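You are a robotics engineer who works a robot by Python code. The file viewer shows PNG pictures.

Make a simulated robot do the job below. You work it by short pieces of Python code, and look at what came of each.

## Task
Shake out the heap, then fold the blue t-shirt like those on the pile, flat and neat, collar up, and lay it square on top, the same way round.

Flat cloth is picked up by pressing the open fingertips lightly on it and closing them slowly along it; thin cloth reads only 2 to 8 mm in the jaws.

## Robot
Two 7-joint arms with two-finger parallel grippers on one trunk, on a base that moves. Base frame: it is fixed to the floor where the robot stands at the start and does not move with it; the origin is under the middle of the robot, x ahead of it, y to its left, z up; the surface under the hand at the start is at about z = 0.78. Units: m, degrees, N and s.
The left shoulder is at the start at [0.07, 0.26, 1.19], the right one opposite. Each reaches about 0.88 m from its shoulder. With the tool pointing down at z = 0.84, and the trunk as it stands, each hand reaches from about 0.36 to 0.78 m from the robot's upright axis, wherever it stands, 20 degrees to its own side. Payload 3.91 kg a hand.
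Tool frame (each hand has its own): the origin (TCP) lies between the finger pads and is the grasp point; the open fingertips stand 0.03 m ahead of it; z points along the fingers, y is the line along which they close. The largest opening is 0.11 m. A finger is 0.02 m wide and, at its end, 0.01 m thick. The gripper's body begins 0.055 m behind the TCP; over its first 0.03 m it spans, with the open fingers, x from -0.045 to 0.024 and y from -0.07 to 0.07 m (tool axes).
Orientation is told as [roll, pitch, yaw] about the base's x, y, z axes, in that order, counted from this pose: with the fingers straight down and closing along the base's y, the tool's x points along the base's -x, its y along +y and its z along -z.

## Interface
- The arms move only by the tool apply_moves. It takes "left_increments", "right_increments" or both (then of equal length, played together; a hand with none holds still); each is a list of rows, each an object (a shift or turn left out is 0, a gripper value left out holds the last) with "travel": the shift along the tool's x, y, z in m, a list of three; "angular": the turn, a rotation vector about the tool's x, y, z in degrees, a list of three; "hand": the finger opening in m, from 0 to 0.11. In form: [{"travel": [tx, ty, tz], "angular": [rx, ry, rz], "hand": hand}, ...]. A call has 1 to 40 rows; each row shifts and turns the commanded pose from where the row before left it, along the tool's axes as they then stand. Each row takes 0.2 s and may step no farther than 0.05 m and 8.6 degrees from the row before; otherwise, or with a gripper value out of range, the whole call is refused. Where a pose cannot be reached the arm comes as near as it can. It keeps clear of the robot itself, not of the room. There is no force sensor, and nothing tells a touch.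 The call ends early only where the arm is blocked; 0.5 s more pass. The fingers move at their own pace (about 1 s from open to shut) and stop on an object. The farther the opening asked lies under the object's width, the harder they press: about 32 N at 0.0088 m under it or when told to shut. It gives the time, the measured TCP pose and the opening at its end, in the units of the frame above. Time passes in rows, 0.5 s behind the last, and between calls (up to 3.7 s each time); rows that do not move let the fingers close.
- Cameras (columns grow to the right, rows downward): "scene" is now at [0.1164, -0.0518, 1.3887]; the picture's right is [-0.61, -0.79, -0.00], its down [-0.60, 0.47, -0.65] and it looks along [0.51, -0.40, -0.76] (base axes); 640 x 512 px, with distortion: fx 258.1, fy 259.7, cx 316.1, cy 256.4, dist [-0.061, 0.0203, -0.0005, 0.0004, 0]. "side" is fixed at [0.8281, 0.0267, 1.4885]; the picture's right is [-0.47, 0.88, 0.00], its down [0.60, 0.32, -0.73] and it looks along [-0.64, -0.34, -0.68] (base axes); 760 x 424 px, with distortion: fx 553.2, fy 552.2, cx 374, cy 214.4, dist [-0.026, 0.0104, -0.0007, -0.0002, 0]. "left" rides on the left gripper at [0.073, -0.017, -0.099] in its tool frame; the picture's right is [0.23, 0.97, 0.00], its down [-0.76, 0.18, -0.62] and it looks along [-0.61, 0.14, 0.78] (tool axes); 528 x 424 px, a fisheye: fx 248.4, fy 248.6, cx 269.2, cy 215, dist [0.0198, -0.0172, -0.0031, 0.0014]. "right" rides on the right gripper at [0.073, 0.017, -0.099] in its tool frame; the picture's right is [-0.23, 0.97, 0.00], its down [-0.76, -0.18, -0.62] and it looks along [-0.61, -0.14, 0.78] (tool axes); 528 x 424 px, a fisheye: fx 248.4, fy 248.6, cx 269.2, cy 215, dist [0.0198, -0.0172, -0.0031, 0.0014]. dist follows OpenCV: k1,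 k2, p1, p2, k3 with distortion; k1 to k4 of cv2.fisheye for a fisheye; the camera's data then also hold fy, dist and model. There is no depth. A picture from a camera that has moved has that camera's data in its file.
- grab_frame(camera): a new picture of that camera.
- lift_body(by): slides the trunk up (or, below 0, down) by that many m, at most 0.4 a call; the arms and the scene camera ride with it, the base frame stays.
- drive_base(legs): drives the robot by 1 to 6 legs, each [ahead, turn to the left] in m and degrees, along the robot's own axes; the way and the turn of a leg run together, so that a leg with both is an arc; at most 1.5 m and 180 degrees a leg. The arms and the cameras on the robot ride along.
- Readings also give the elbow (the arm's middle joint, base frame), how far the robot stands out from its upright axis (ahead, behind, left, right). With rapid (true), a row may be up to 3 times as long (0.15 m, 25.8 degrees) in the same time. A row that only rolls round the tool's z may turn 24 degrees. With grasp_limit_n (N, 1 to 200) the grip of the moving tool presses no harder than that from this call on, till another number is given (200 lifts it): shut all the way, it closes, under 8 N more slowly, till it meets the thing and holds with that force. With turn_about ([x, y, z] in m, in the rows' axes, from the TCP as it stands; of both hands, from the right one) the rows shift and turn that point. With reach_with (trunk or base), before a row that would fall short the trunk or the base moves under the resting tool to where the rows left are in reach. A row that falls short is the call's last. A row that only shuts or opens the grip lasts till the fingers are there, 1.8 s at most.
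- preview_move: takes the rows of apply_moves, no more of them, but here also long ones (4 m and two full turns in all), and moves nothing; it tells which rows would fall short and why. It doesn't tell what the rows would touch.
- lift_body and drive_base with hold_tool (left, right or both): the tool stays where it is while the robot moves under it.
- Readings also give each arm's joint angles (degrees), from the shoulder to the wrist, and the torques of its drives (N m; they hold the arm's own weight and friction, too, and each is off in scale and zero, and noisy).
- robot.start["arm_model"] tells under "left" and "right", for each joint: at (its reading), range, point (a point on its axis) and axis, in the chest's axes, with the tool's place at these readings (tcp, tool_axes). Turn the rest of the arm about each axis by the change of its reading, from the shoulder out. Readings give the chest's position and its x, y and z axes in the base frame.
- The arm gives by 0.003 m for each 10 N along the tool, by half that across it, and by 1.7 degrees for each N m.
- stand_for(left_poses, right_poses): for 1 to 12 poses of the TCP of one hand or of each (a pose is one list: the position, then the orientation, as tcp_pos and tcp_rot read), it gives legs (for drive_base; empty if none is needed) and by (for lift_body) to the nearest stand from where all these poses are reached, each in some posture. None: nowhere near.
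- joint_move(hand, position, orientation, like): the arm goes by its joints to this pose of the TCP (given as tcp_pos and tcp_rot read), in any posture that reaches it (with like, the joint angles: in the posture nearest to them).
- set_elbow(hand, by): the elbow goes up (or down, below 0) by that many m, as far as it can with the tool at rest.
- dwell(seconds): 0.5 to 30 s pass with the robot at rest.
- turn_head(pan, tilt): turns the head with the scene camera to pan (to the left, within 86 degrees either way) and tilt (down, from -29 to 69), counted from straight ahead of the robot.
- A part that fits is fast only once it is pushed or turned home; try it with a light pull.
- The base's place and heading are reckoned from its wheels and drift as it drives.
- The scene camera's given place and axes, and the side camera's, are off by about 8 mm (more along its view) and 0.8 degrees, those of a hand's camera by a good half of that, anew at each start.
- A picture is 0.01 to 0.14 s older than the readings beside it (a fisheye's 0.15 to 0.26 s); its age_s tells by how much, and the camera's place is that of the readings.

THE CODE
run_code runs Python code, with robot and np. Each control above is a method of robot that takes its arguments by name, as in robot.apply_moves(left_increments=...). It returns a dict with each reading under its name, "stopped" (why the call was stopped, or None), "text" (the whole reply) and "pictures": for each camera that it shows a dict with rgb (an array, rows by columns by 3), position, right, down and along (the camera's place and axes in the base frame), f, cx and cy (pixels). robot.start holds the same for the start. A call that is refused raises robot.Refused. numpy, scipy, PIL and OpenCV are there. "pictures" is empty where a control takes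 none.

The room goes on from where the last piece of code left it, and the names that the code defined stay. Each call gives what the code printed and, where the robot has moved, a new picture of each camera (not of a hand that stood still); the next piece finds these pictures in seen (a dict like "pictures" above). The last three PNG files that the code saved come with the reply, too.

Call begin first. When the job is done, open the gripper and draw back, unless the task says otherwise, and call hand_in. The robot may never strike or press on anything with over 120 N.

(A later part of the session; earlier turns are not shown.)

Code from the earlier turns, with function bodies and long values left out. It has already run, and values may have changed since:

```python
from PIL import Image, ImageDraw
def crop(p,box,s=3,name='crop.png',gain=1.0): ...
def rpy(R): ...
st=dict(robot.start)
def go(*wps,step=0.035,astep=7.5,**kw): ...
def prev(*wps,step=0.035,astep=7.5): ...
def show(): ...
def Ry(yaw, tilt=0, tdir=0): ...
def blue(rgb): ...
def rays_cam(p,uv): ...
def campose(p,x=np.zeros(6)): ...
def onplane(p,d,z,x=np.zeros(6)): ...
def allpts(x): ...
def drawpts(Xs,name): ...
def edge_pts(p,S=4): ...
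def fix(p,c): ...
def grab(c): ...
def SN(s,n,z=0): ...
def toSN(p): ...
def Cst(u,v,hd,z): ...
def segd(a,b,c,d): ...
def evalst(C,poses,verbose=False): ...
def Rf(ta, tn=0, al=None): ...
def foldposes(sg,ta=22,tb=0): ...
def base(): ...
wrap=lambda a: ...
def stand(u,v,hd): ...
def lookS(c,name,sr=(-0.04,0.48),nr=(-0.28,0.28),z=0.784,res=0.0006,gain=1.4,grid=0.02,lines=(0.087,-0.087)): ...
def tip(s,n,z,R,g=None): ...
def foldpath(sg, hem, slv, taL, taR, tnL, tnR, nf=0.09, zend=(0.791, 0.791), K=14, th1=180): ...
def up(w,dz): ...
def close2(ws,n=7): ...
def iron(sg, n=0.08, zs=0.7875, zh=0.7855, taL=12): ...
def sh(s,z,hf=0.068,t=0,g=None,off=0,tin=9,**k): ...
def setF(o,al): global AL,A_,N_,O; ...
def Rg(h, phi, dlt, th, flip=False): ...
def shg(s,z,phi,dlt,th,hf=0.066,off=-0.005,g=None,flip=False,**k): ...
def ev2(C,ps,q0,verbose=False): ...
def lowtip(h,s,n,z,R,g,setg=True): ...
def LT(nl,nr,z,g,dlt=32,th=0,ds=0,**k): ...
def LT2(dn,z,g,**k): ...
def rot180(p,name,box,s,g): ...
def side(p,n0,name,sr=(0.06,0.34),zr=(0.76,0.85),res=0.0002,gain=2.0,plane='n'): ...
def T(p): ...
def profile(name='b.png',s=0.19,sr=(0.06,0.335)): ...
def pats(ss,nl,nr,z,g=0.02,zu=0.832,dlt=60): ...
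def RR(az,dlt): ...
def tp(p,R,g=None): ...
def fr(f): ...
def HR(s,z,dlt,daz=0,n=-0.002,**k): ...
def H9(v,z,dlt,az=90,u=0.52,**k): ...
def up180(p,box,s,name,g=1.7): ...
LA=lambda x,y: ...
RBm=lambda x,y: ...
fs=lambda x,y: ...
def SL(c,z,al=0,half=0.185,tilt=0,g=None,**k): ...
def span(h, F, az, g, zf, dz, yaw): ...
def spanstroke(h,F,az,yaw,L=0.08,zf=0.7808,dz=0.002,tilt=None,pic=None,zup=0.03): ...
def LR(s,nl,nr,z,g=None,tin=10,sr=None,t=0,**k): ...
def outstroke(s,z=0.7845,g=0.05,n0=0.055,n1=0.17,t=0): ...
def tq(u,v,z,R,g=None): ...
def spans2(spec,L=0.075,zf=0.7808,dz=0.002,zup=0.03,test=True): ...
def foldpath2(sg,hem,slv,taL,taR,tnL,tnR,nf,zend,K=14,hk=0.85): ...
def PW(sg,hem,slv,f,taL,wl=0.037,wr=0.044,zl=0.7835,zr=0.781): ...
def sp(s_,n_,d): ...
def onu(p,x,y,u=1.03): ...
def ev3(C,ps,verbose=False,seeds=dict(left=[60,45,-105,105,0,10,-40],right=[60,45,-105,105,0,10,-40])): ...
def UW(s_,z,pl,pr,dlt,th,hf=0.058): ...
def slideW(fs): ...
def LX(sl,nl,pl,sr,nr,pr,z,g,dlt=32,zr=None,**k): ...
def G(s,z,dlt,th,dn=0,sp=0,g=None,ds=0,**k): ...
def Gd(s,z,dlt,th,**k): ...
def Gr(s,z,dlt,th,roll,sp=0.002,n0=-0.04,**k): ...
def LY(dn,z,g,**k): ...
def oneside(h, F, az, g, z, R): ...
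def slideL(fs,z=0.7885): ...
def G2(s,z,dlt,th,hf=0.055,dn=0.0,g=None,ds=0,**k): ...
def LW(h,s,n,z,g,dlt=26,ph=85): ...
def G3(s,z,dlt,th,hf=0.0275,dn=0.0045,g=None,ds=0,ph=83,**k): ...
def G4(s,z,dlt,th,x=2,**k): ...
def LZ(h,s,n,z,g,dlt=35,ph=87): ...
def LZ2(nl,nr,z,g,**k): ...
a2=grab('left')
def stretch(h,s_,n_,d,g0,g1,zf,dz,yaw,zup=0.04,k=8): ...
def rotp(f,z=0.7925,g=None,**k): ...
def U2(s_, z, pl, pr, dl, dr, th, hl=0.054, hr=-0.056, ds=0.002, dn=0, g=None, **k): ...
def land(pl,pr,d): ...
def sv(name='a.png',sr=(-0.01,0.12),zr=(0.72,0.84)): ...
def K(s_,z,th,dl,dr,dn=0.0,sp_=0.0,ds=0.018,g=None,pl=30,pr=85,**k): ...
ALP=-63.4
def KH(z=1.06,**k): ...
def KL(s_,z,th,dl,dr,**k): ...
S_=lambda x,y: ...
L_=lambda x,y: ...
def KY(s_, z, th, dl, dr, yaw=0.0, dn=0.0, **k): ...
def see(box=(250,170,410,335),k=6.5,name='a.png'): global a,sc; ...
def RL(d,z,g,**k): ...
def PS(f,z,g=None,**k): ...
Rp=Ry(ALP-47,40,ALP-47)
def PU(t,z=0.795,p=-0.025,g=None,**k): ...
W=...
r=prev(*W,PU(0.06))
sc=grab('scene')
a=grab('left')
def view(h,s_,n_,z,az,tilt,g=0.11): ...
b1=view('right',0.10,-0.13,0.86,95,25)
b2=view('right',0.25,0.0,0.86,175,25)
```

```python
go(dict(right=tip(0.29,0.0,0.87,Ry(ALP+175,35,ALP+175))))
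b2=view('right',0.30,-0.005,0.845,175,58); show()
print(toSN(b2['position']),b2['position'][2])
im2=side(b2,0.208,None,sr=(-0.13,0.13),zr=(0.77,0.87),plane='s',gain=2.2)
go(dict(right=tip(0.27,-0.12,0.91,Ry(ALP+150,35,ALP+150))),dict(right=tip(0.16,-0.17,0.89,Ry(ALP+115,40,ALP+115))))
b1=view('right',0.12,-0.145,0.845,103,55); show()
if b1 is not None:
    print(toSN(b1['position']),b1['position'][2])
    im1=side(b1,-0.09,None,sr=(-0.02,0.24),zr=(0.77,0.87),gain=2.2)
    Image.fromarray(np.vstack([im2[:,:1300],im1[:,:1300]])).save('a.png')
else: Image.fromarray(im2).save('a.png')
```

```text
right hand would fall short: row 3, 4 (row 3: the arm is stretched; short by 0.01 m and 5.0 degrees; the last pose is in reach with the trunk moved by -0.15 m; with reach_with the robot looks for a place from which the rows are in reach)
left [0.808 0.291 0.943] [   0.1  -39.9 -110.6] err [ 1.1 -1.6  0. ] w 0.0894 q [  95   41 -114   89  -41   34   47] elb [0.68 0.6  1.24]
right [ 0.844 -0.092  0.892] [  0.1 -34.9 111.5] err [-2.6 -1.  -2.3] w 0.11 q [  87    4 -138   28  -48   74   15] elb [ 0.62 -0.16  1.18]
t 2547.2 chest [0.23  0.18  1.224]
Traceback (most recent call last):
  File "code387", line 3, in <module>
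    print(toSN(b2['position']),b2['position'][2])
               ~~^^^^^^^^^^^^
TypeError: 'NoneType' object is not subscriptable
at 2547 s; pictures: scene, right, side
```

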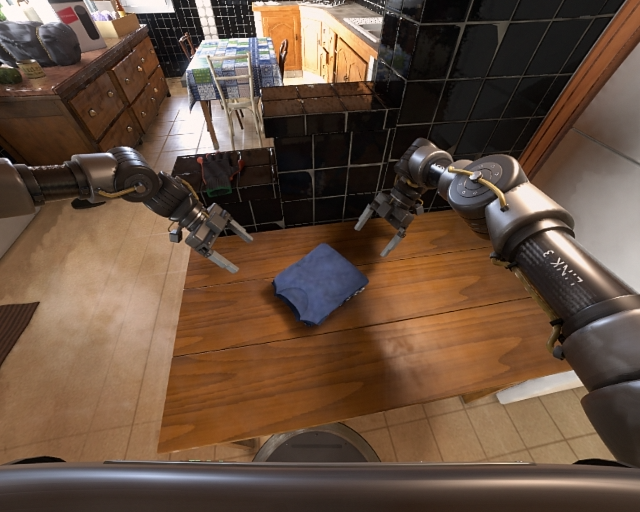

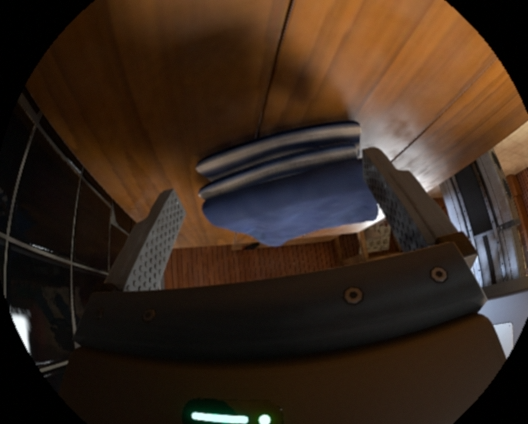

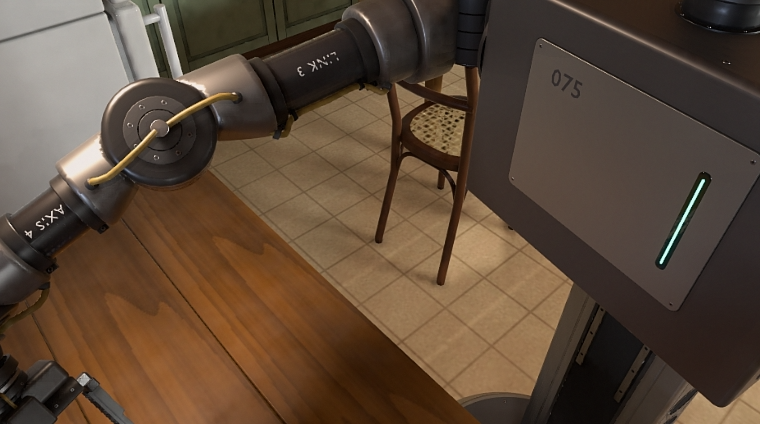

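```python
go(dict(right=tip(0.27,-0.02,0.885,Ry(ALP+172,32,ALP+172))),dict(right=(None,),n=2))
b2=grab('right'); print(toSN(b2['position']),b2['position'][2])
im2=side(b2,0.208,None,sr=(-0.13,0.13),zr=(0.77,0.87),plane='s',gain=2.4)
W=[dict(right=tip(0.25,-0.12,0.92,Ry(ALP+150,32,ALP+150))),dict(right=tip(0.16,-0.14,0.90,Ry(ALP+118,40,ALP+118)))]
r=prev(*W); assert 'short' not in r['text']; go(*W)
b1=view('right',0.12,-0.125,0.875,106,52); show()
print(toSN(b1['position']),b1['position'][2])
im1=side(b1,-0.09,None,sr=(-0.02,0.24),zr=(0.77,0.87),gain=2.2)
Image.fromarray(np.vstack([im2[:,:1300],im1[:,:1300]])).save('a.png')
```

```text
[ 0.39  -0.057] 0.9472055141752076
every row is in reach
every row is in reach
left [0.809 0.291 0.942] [   0.1  -39.9 -110.5] err [ 1.4 -1.1 -0.7] w 0.0894 q [  95   41 -114   89  -41   34   47] elb [0.68 0.6  1.24]
right [0.634 0.005 0.893] [ -0.  -51.6  42.7] err [-0.5 -0.1 -0.4] w 0.11 q [ 51  48 -83 132 -23 -42  75] elb [ 0.42 -0.38  1.06]
t 2551.7 chest [0.229 0.181 1.223]
[ 0.143 -0.263] 0.8936510683909118
at 2552 s; pictures: scene, right, side, a.png
```

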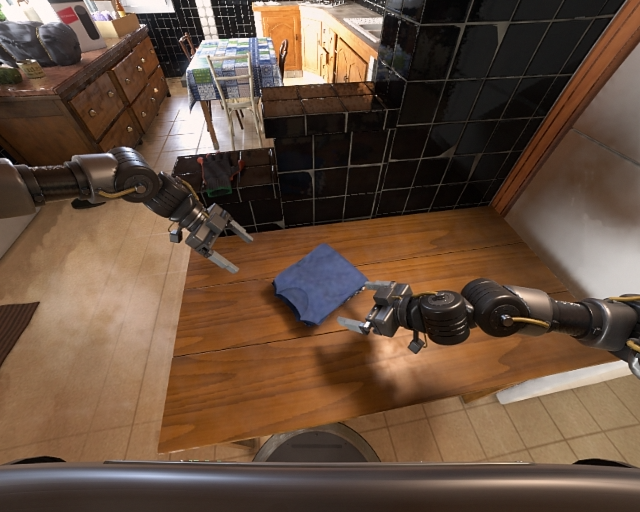

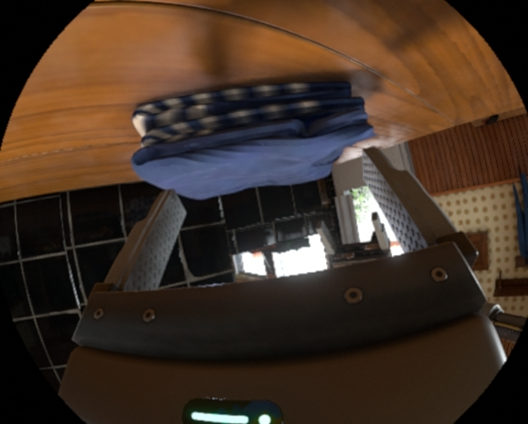

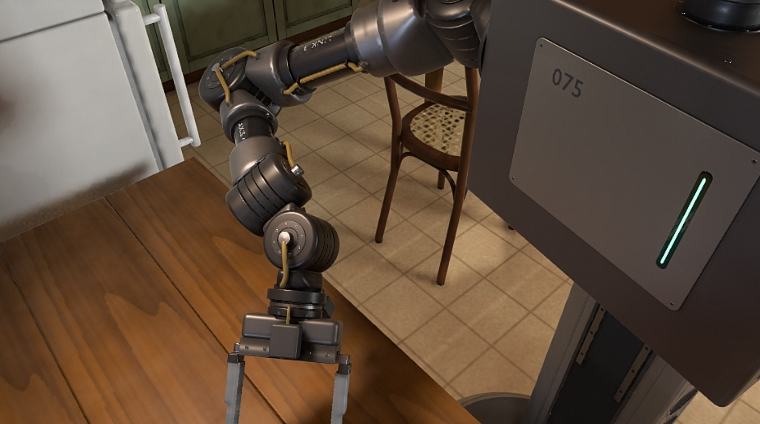

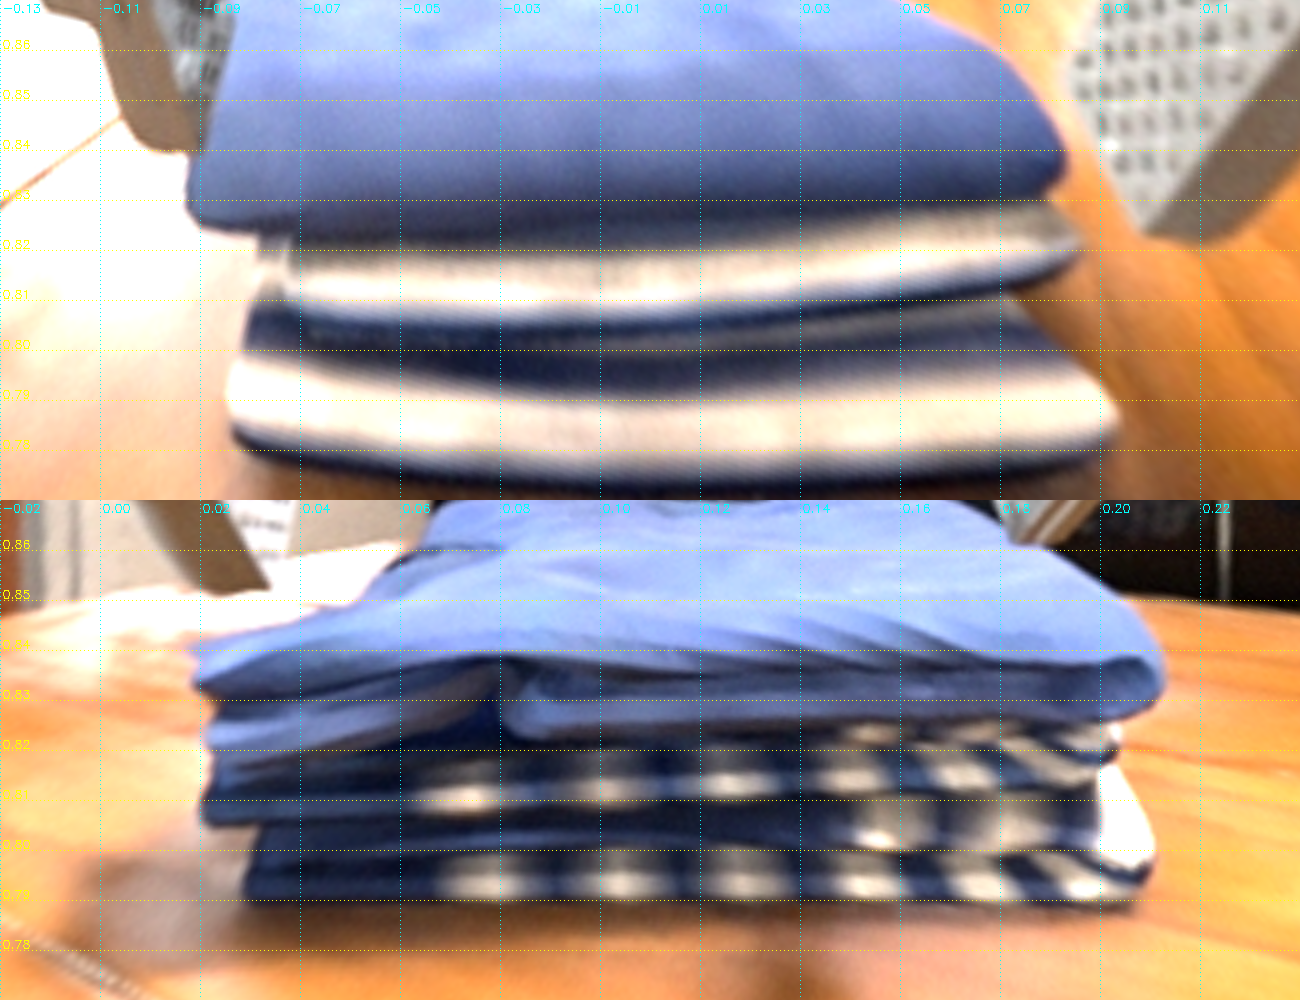

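```python
go(dict(right=tip(0.18,-0.2,0.97,Ry(ALP+130,40,ALP+130))))
W=[dict(left=tip(-0.04,0.05,0.92,Ry(ALP-28,42,ALP-28),0.11)),dict(left=tip(-0.045,0.012,0.885,Ry(ALP-15,48,ALP-15),0.11)),dict(left=(None,),n=2)]
r=prev(*W); assert 'short' not in r['text']; go(*W); show()
a1=grab('left'); print(toSN(a1['position']),a1['position'][2])
im=side(a1,0.005,None,sr=(-0.13,0.13),zr=(0.77,0.87),plane='s',gain=2.4); Image.fromarray(im).save('a.png')
W=[dict(left=tip(0.06,0.02,0.98,Ry(ALP-20,10,ALP-20),0.11)),dict(left=tip(0.17,-0.01,0.985,Ry(ALP-10,-12,ALP-10),0.11)),dict(left=(None,),n=2)]
r=prev(*W); assert 'short' not in r['text']; go(*W); show()
a2=lookS('left','b.png',sr=(-0.04,0.26),nr=(-0.13,0.13),res=0.0003,z=0.835,gain=1.8,grid=0.01); print(toSN(a2['position']),a2['position'][2])
```

```text
every row is in reach
left [0.695 0.25  0.905] [ -0.1 -48.1 -78.2] err [-1.1 -1.5 -0.3] w 0.1093 q [  78   53 -108  125  -21  -14   74] elb [0.63 0.67 1.16]
right [ 0.606 -0.086  0.991] [ -0.1 -40.2  66.8] err [ 2.2 -1.8 -1.8] w 0.11 q [ 81  62 -83 134 -52  -1  84] elb [ 0.41 -0.43  1.19]
t 2554.7 chest [0.23  0.18  1.219]
[-0.191  0.03 ] 0.9129579549749111
left hand would fall short: row 10 (row 10: joint 2 at its end (1 is at the shoulder); short by 0.019 m and 4.0 degrees; no clear posture reaches the last pose from here; it does with the base 0.1 m ahead and 0.0 to the left; it does with the tool turned by [-11.0, -10.0, -2.0] degrees about the base axes; with reach_with the robot looks for a place from which the rows are in reach)
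Traceback (most recent call last):
  File "code389", line 7, in <module>
    r=prev(*W); assert 'short' not in r['text']; go(*W); show()
                       ^^^^^^^^^^^^^^^^^^^^^^^^
AssertionError
at 2555 s; pictures: scene, right, left, side, a.png
```

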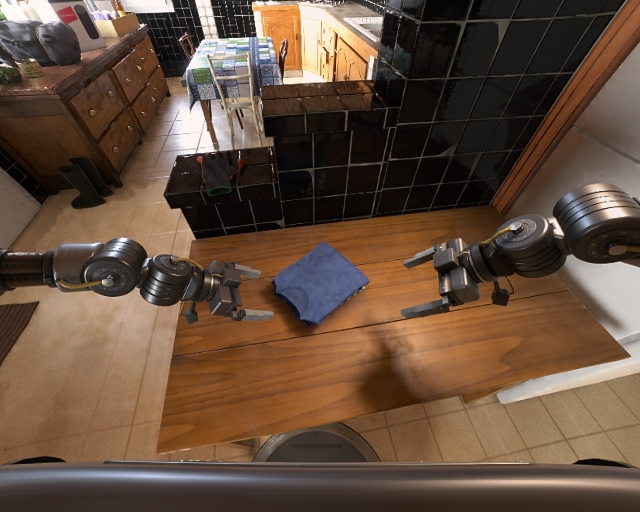

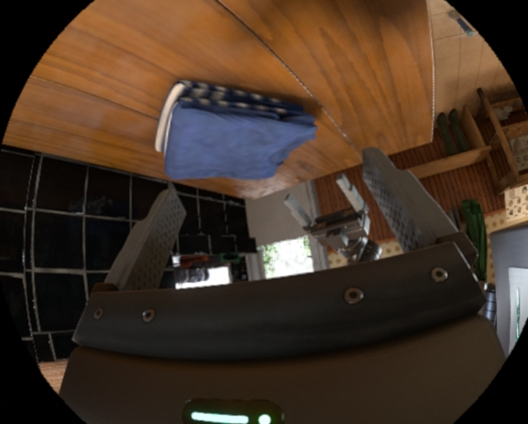

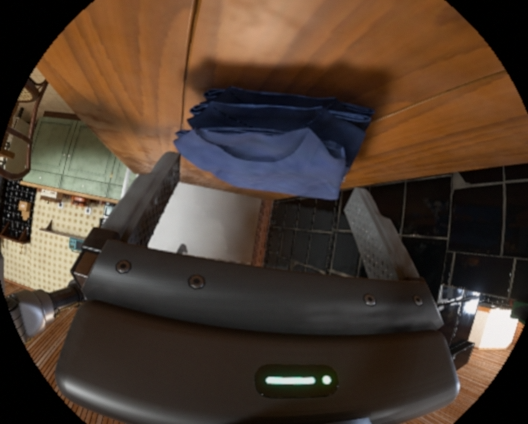

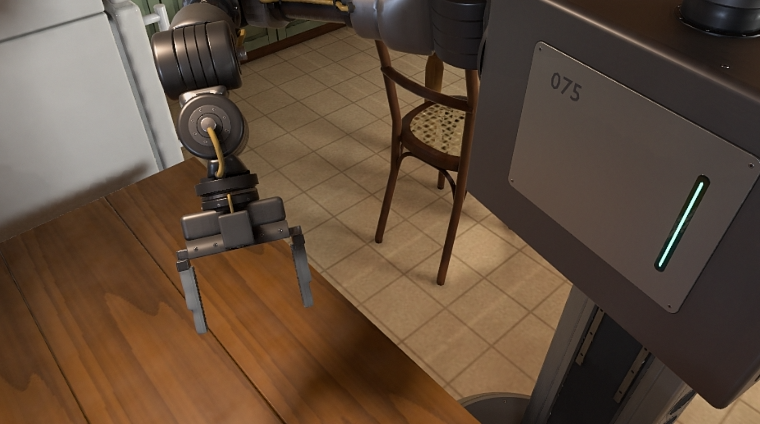

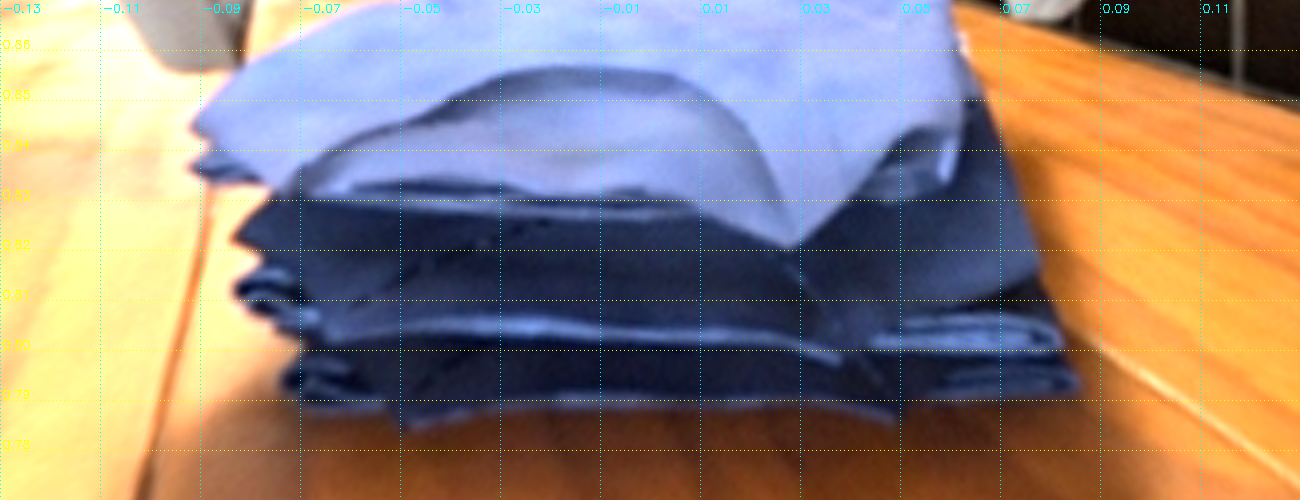

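```python
r=robot.dwell(seconds=0.5)
print(r['text'])
```

```text
time_s: 2555.2
left_tcp_pos: [0.7386, -0.0088, 0.9045]
left_tcp_rot: [-0.2, -48.1, -98.8]
left_grip_width: 0.1093
left_joint angles: [78.4, 53.2, -108.2, 125.0, -20.7, -14.2, 74.3]
left_joint torques: [18.75, 1.75, 5.31, 1.16, 1.96, 0.36, 0.05]
left_elbow: [0.8222, 0.4046, 1.1617]
right_tcp_pos: [0.5377, -0.2927, 0.9911]
right_tcp_rot: [-0.1, -40.2, 46.3]
right_grip_width: 0.11
right_joint angles: [80.7, 61.7, -83.0, 134.4, -52.1, -0.6, 84.5]
right_joint torques: [18.83, 1.74, 8.91, 0.0, 1.82, 0.25, -0.04]
right_elbow: [0.2283, -0.548, 1.1915]
trunk travel left (down, up): [-0.734, 0.206]
robot x, y, heading: [0.2799, 0.0844, -30.0]
stands out: [0.518, 0.284, 0.618, 0.646]
chest position: [0.2781, 0.0882, 1.2194]
chest axes: [[0.8657, -0.5006, -0.0002], [0.5006, 0.8657, 0.0001], [0.0001, -0.0002, 1.0]]
head pan, tilt: [0.1, 50.1]
at 2555 s; pictures: scene, side
```

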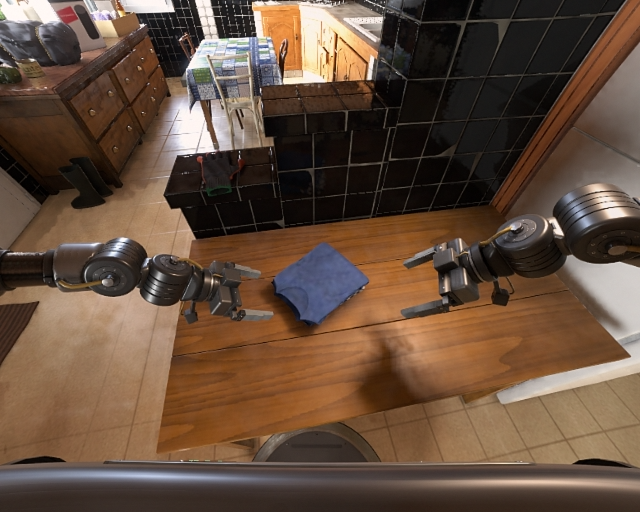

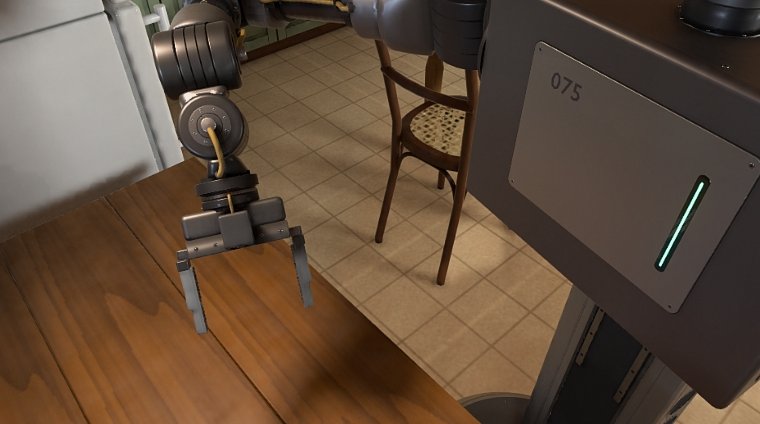

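```python
pl=grab('left'); pr=grab('right'); ps=grab('scene')
Image.fromarray(np.clip(pl['rgb']*1.5,0,255).astype(np.uint8)).resize((1056,848),Image.LANCZOS).save('a.png')
Image.fromarray(np.clip(pr['rgb']*1.5,0,255).astype(np.uint8)).resize((1056,848),Image.LANCZOS).save('b.png')
Image.fromarray(np.clip(ps['rgb'][220:345,250:390]*1.3,0,255).astype(np.uint8)).resize((980,875),Image.LANCZOS).save('c.png')
show()
```

```text
left [0.695 0.25  0.905] [ -0.1 -48.1 -78.2] err [-1.1 -1.5 -0.3] w 0.1093 q [  78   53 -108  125  -21  -14   74] elb [0.63 0.67 1.16]
right [ 0.606 -0.086  0.991] [ -0.1 -40.2  66.8] err [ 2.2 -1.8 -1.8] w 0.11 q [ 81  62 -83 134 -52  -1  84] elb [ 0.41 -0.43  1.19]
t 2554.7 chest [0.23  0.18  1.219]
at 2555 s; pictures: a.png, b.png, c.png
```

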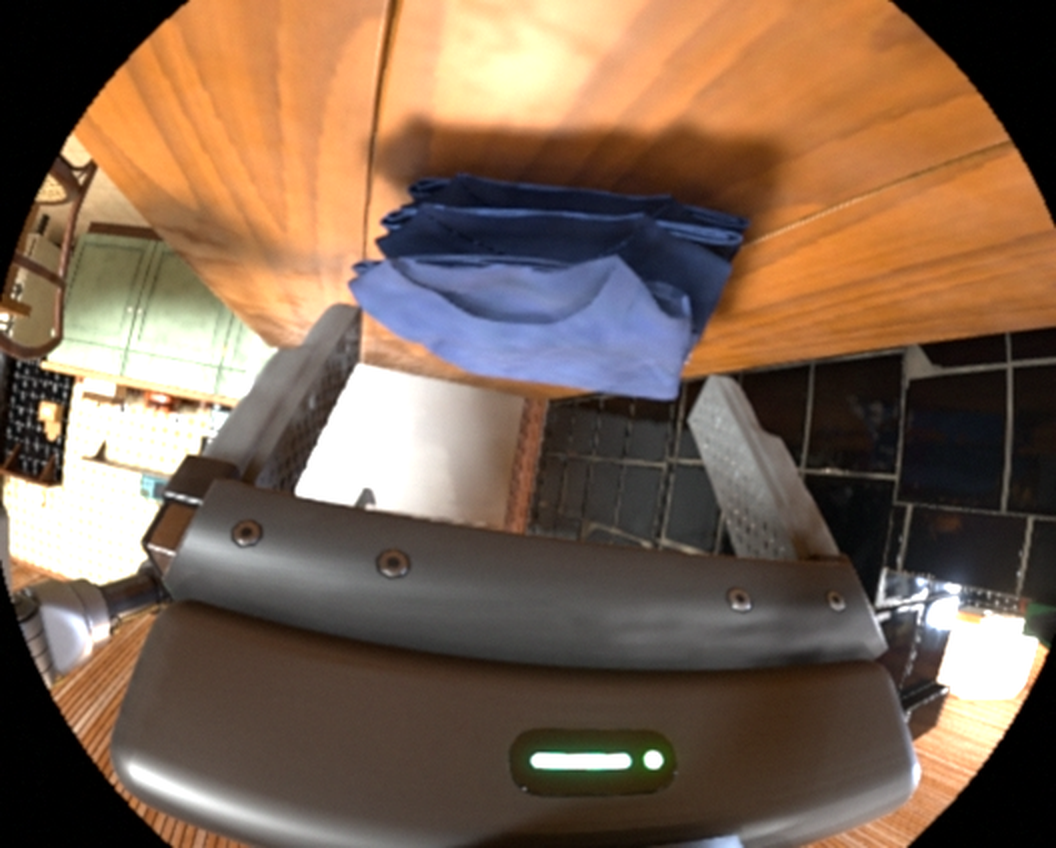

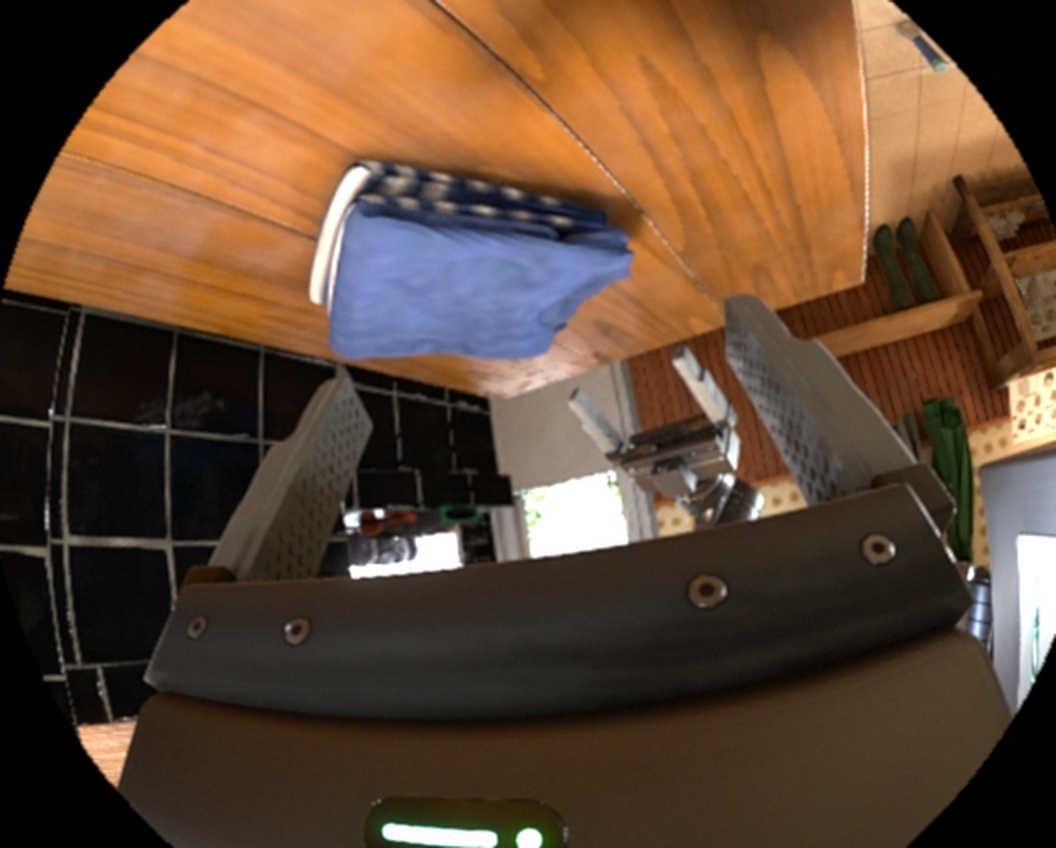

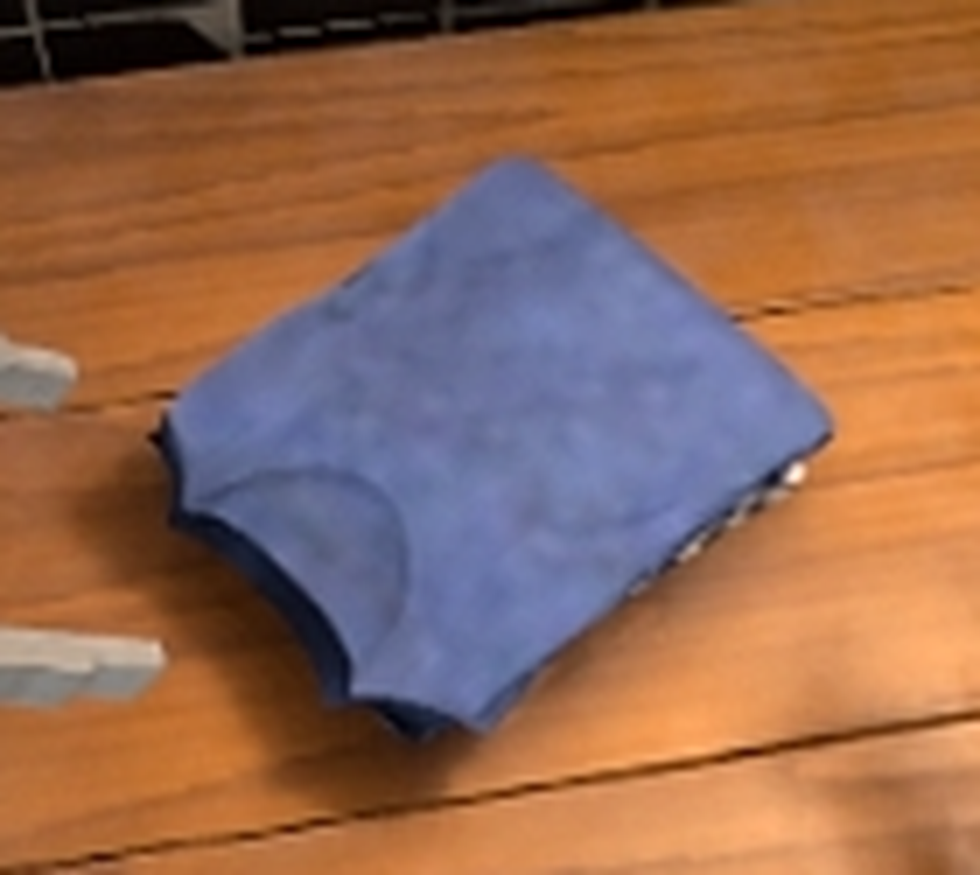

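```python
Rv=Ry(ALP+4)
w1=dict(left=tip(-0.03,0.012,0.93,Ry(ALP-15,48,ALP-15),0.11))
w2=dict(left=tip(0.105,-0.008,0.90,Rv,0.11))
w3=dict(left=tip(0.105,-0.008,0.852,Rv,0.11),step=0.015)
r=prev(w1,w2,w3)
if 'short' not in r['text']:
    go(w1,w2,w3,dict(left=(None,),n=2)); show()
    print(st['left_joint torques'])
    p=grab('right'); Image.fromarray(np.clip(p['rgb'][40:240,110:370]*1.5,0,255).astype(np.uint8)).resize((1040,800),Image.LANCZOS).save('a.png')
```

```text
every row is in reach
left [0.748 0.085 0.884] [  0.1   0.  -59.3] err [-1.6 -1.4  2. ] w 0.1093 q [  94   -6 -116   76  -65   10  124] elb [0.7  0.3  1.24]
right [ 0.606 -0.086  0.991] [ -0.1 -40.2  66.8] err [ 1.9 -2.  -1.8] w 0.11 q [ 80  62 -84 134 -51  -2  83] elb [ 0.4  -0.44  1.19]
t 2558.3 chest [0.228 0.179 1.228]
[25.89, 1.01, 4.46, -1.29, 0.13, -0.01, 0.05]
at 2558 s; pictures: scene, left, side, a.png
```

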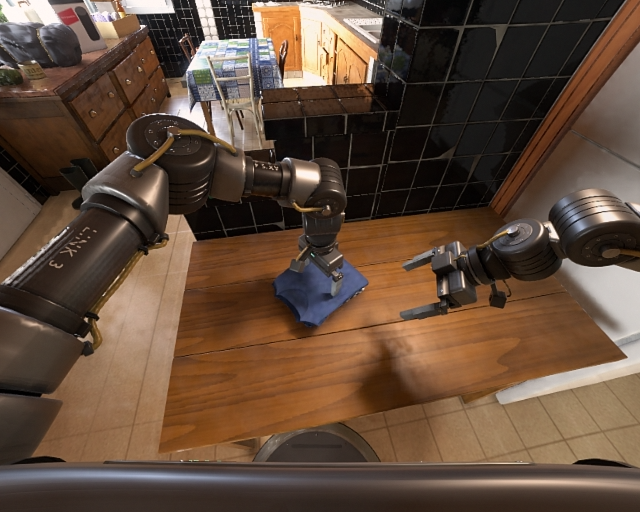

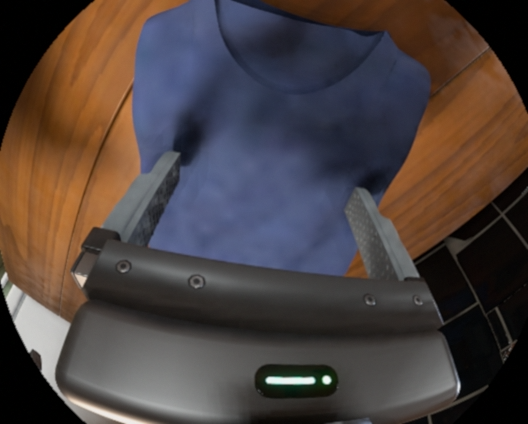

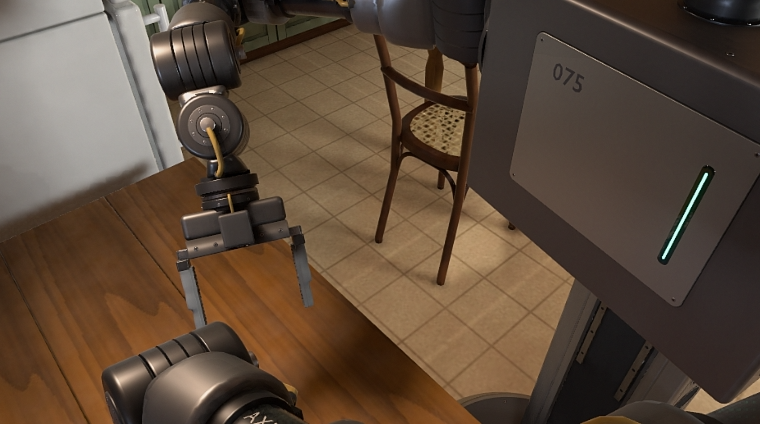

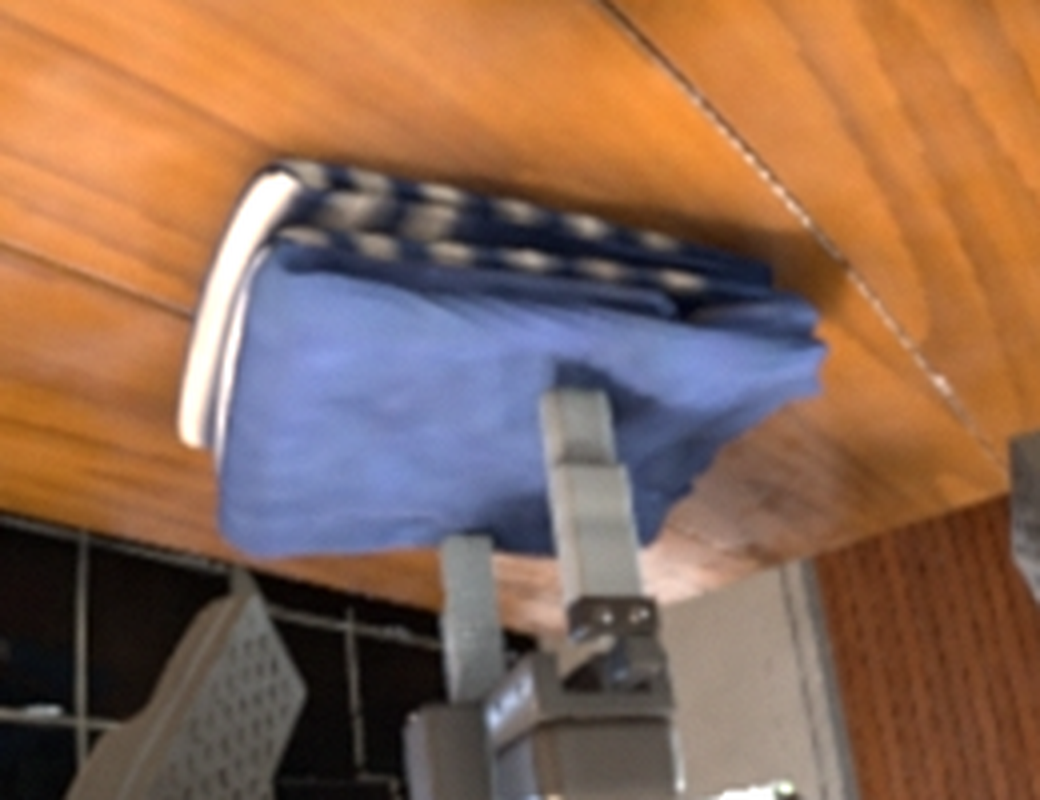

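```python
g=0.085
pb=grab('right')
go(dict(left=tip(0.10,-0.015,0.85,Rv,g)),dict(left=(None,),n=2))
go(dict(left=tip(0.10,-0.015,0.8305,Rv,g),step=0.005),dict(left=(None,),n=2)); show(); print(st['left_joint torques'])
p1=grab('right')
def cr(p): return np.clip(p['rgb'][60:200,140:340]*1.5,0,255).astype(np.uint8)
Image.fromarray(np.vstack([cr(pb),cr(p1)])).resize((800,1120),Image.LANCZOS).save('a.png')
```

```text
left [0.741 0.086 0.863] [  0.2   0.  -59.3] err [-0.2 -2.1  2.1] w 0.0845 q [  92   -6 -116   77  -65    7  124] elb [0.7  0.3  1.22]
right [ 0.605 -0.085  0.992] [ -0.1 -40.2  66.8] err [ 1.1 -0.8 -1.3] w 0.11 q [ 80  62 -84 134 -51  -2  83] elb [ 0.4  -0.44  1.19]
t 2560.3 chest [0.229 0.179 1.229]
[23.65, -0.49, 4.06, -0.9, 0.28, -0.09, 0.09]
at 2561 s; pictures: scene, left, side, a.png
```

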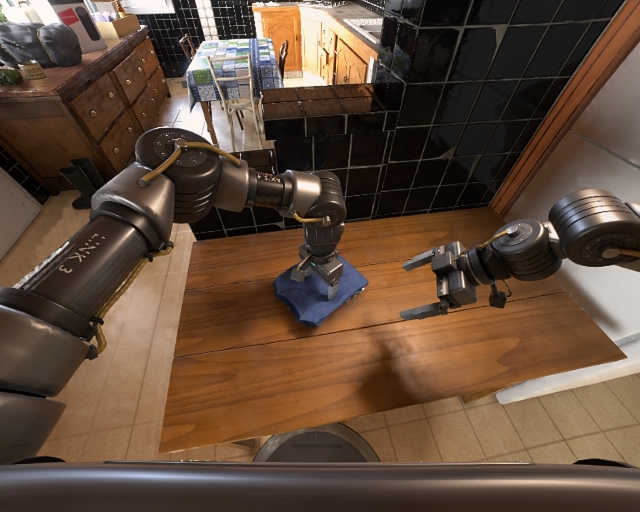

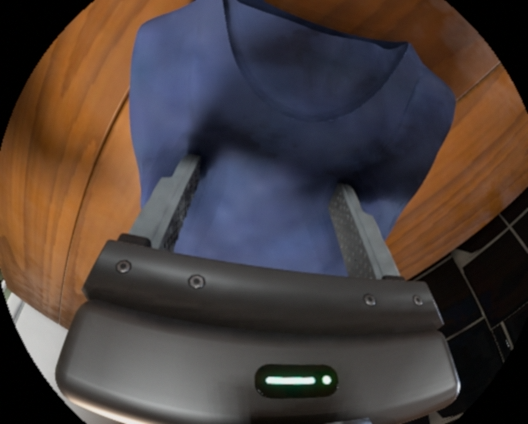

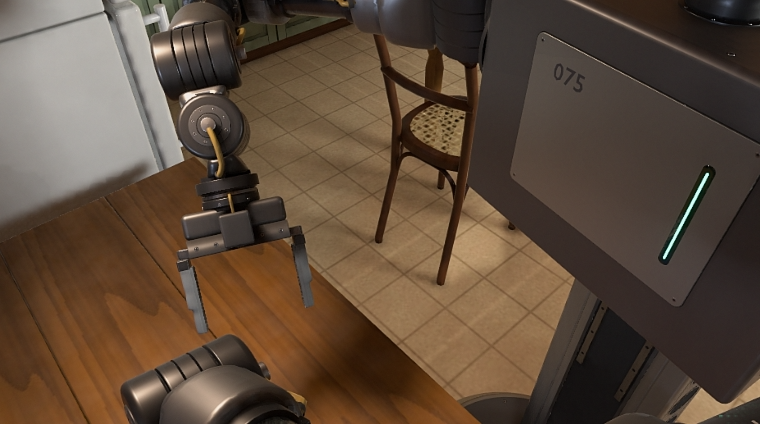

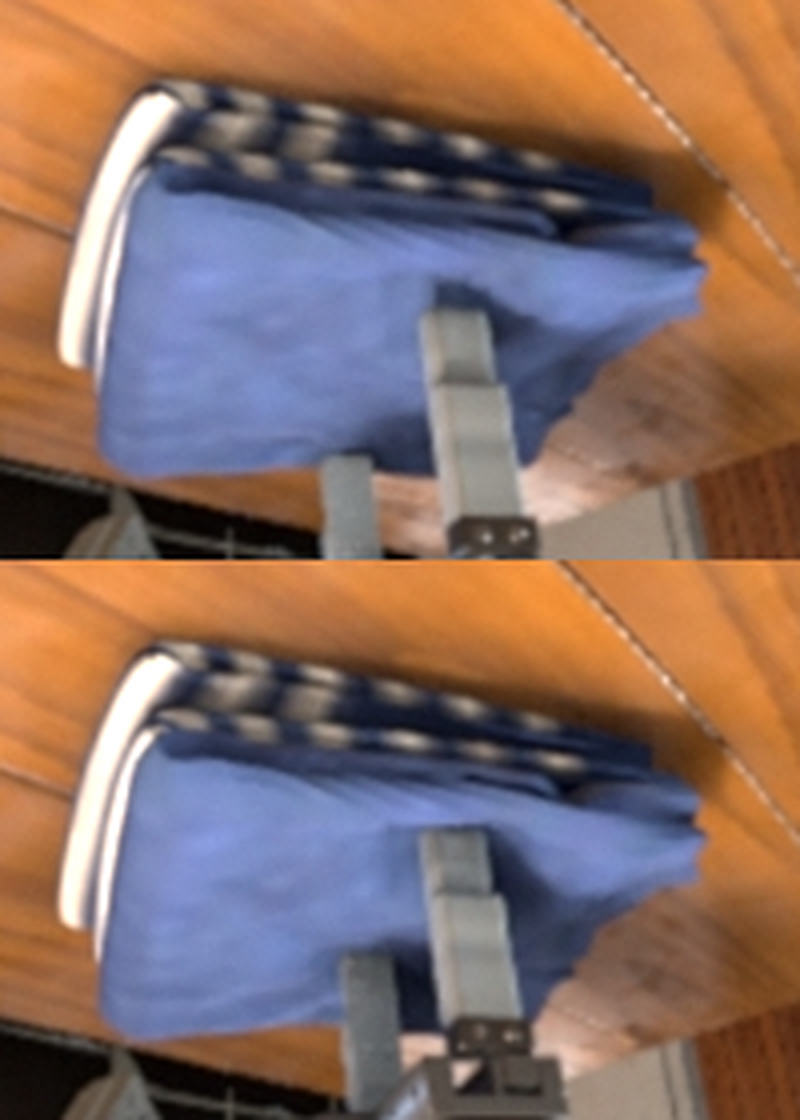

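```python
go(dict(left=tip(0.10,-0.015,0.829,Rv,g),step=0.005),dict(left=tip(0.097,-0.003,0.829,Rv,g),step=0.002),dict(left=(None,),n=2)); show(); print(st['left_joint torques'])
p2=grab('right')
go(dict(left=tip(0.097,-0.003,0.85,Rv,g),step=0.004),dict(left=tip(0.097,-0.003,0.90,Rv,0.11),step=0.015),dict(left=(None,),n=2))
p3=grab('right')
Image.fromarray(np.vstack([np.hstack([cr(pb),cr(p1)]),np.hstack([cr(p2),cr(p3)])])).resize((1400,980),Image.LANCZOS).save('a.png')
```

```text
off left [-0.004 -0.003  0.004] 0.1
left [0.746 0.093 0.863] [  0.   -0.1 -59.4] err [-4.4 -2.9  4.3] w 0.0841 q [  92   -5 -116   76  -64    7  123] elb [0.7  0.3  1.22]
right [ 0.605 -0.085  0.992] [ -0.1 -40.2  66.8] err [ 1.  -1.2 -1.2] w 0.11 q [ 80  62 -84 134 -51  -2  83] elb [ 0.4  -0.44  1.19]
t 2567.9 chest [0.228 0.179 1.229]
[24.56, 2.26, 2.84, -1.52, -0.74, -0.57, 0.1]
at 2571 s; pictures: scene, left, side, a.png
```

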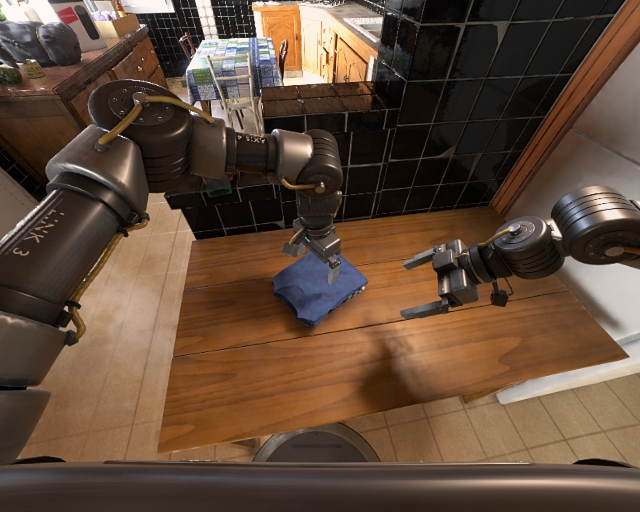

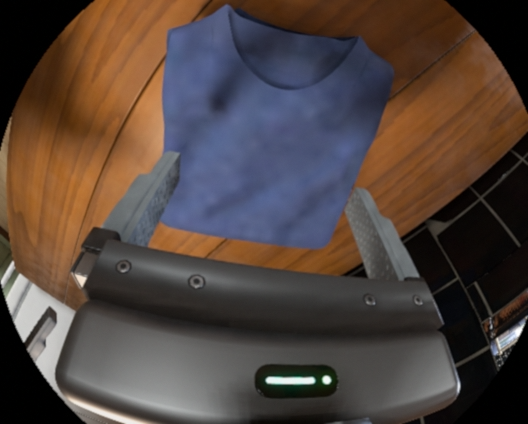

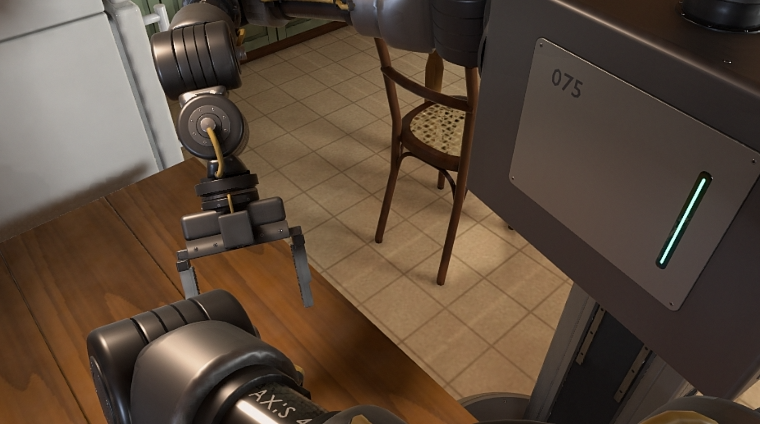

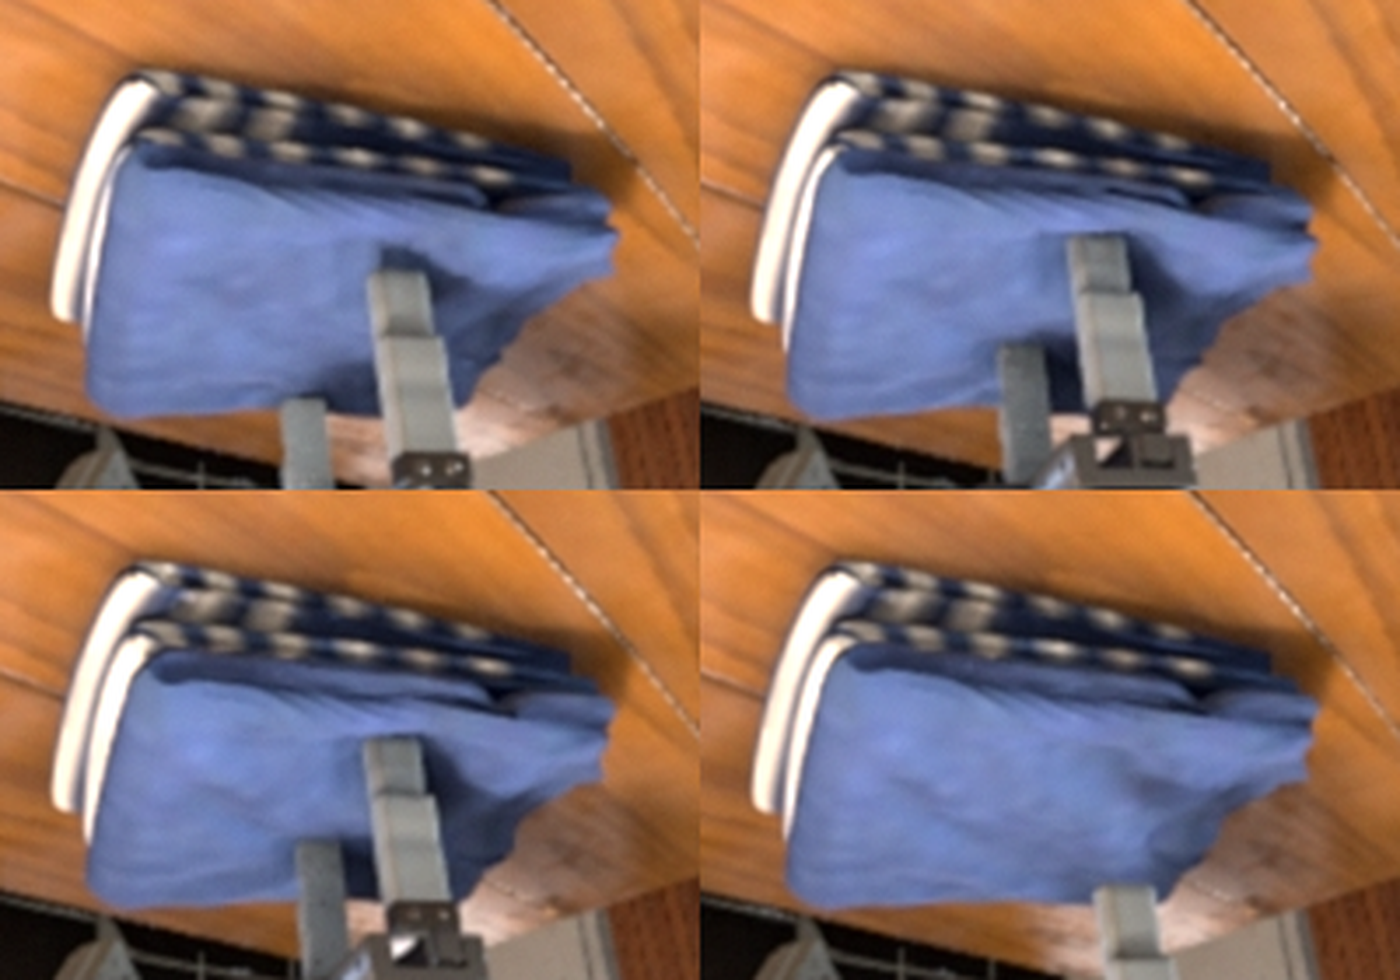

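```python
w=dict(left=tip(0.16,0.0,0.93,Ry(ALP+4,0),0.11))
r=prev(w)
if 'short' not in r['text']:
    go(w,dict(left=(None,),n=2))
    lookS('left','a.png',sr=(-0.05,0.27),nr=(-0.15,0.15),z=0.84,res=0.0004,gain=1.8)
w=dict(left=tip(-0.03,0.012,0.94,Ry(ALP-15,48,ALP-15),0.11))
w2=dict(left=tip(-0.045,0.012,0.885,Ry(ALP-15,48,ALP-15),0.11))
r=prev(w,w2)
if 'short' not in r['text']:
    go(w,w2,dict(left=(None,),n=2))
    pl=grab('left'); ps=grab('scene')
    Image.fromarray(np.clip(pl['rgb'][40:240,130:420]*1.6,0,255).astype(np.uint8)).resize((1160,800),Image.LANCZOS).save('b.png')
    Image.fromarray(np.clip(ps['rgb'][220:345,250:390]*1.3,0,255).astype(np.uint8)).resize((980,875),Image.LANCZOS).save('c.png')
show()
```

```text
every row is in reach
every row is in reach
left [0.696 0.248 0.905] [  0.3 -48.  -78.4] err [ 0.1 -3.  -0.2] w 0.1096 q [  76   53 -106  124  -21  -15   73] elb [0.63 0.67 1.16]
right [ 0.606 -0.085  0.992] [ -0.  -40.2  66.7] err [ 1.8 -0.9 -0.7] w 0.11 q [ 80  62 -84 134 -51  -2  83] elb [ 0.4  -0.44  1.19]
t 2574.8 chest [0.23  0.179 1.228]
at 2575 s; pictures: scene, left, side, a.png, b.png, c.png
```

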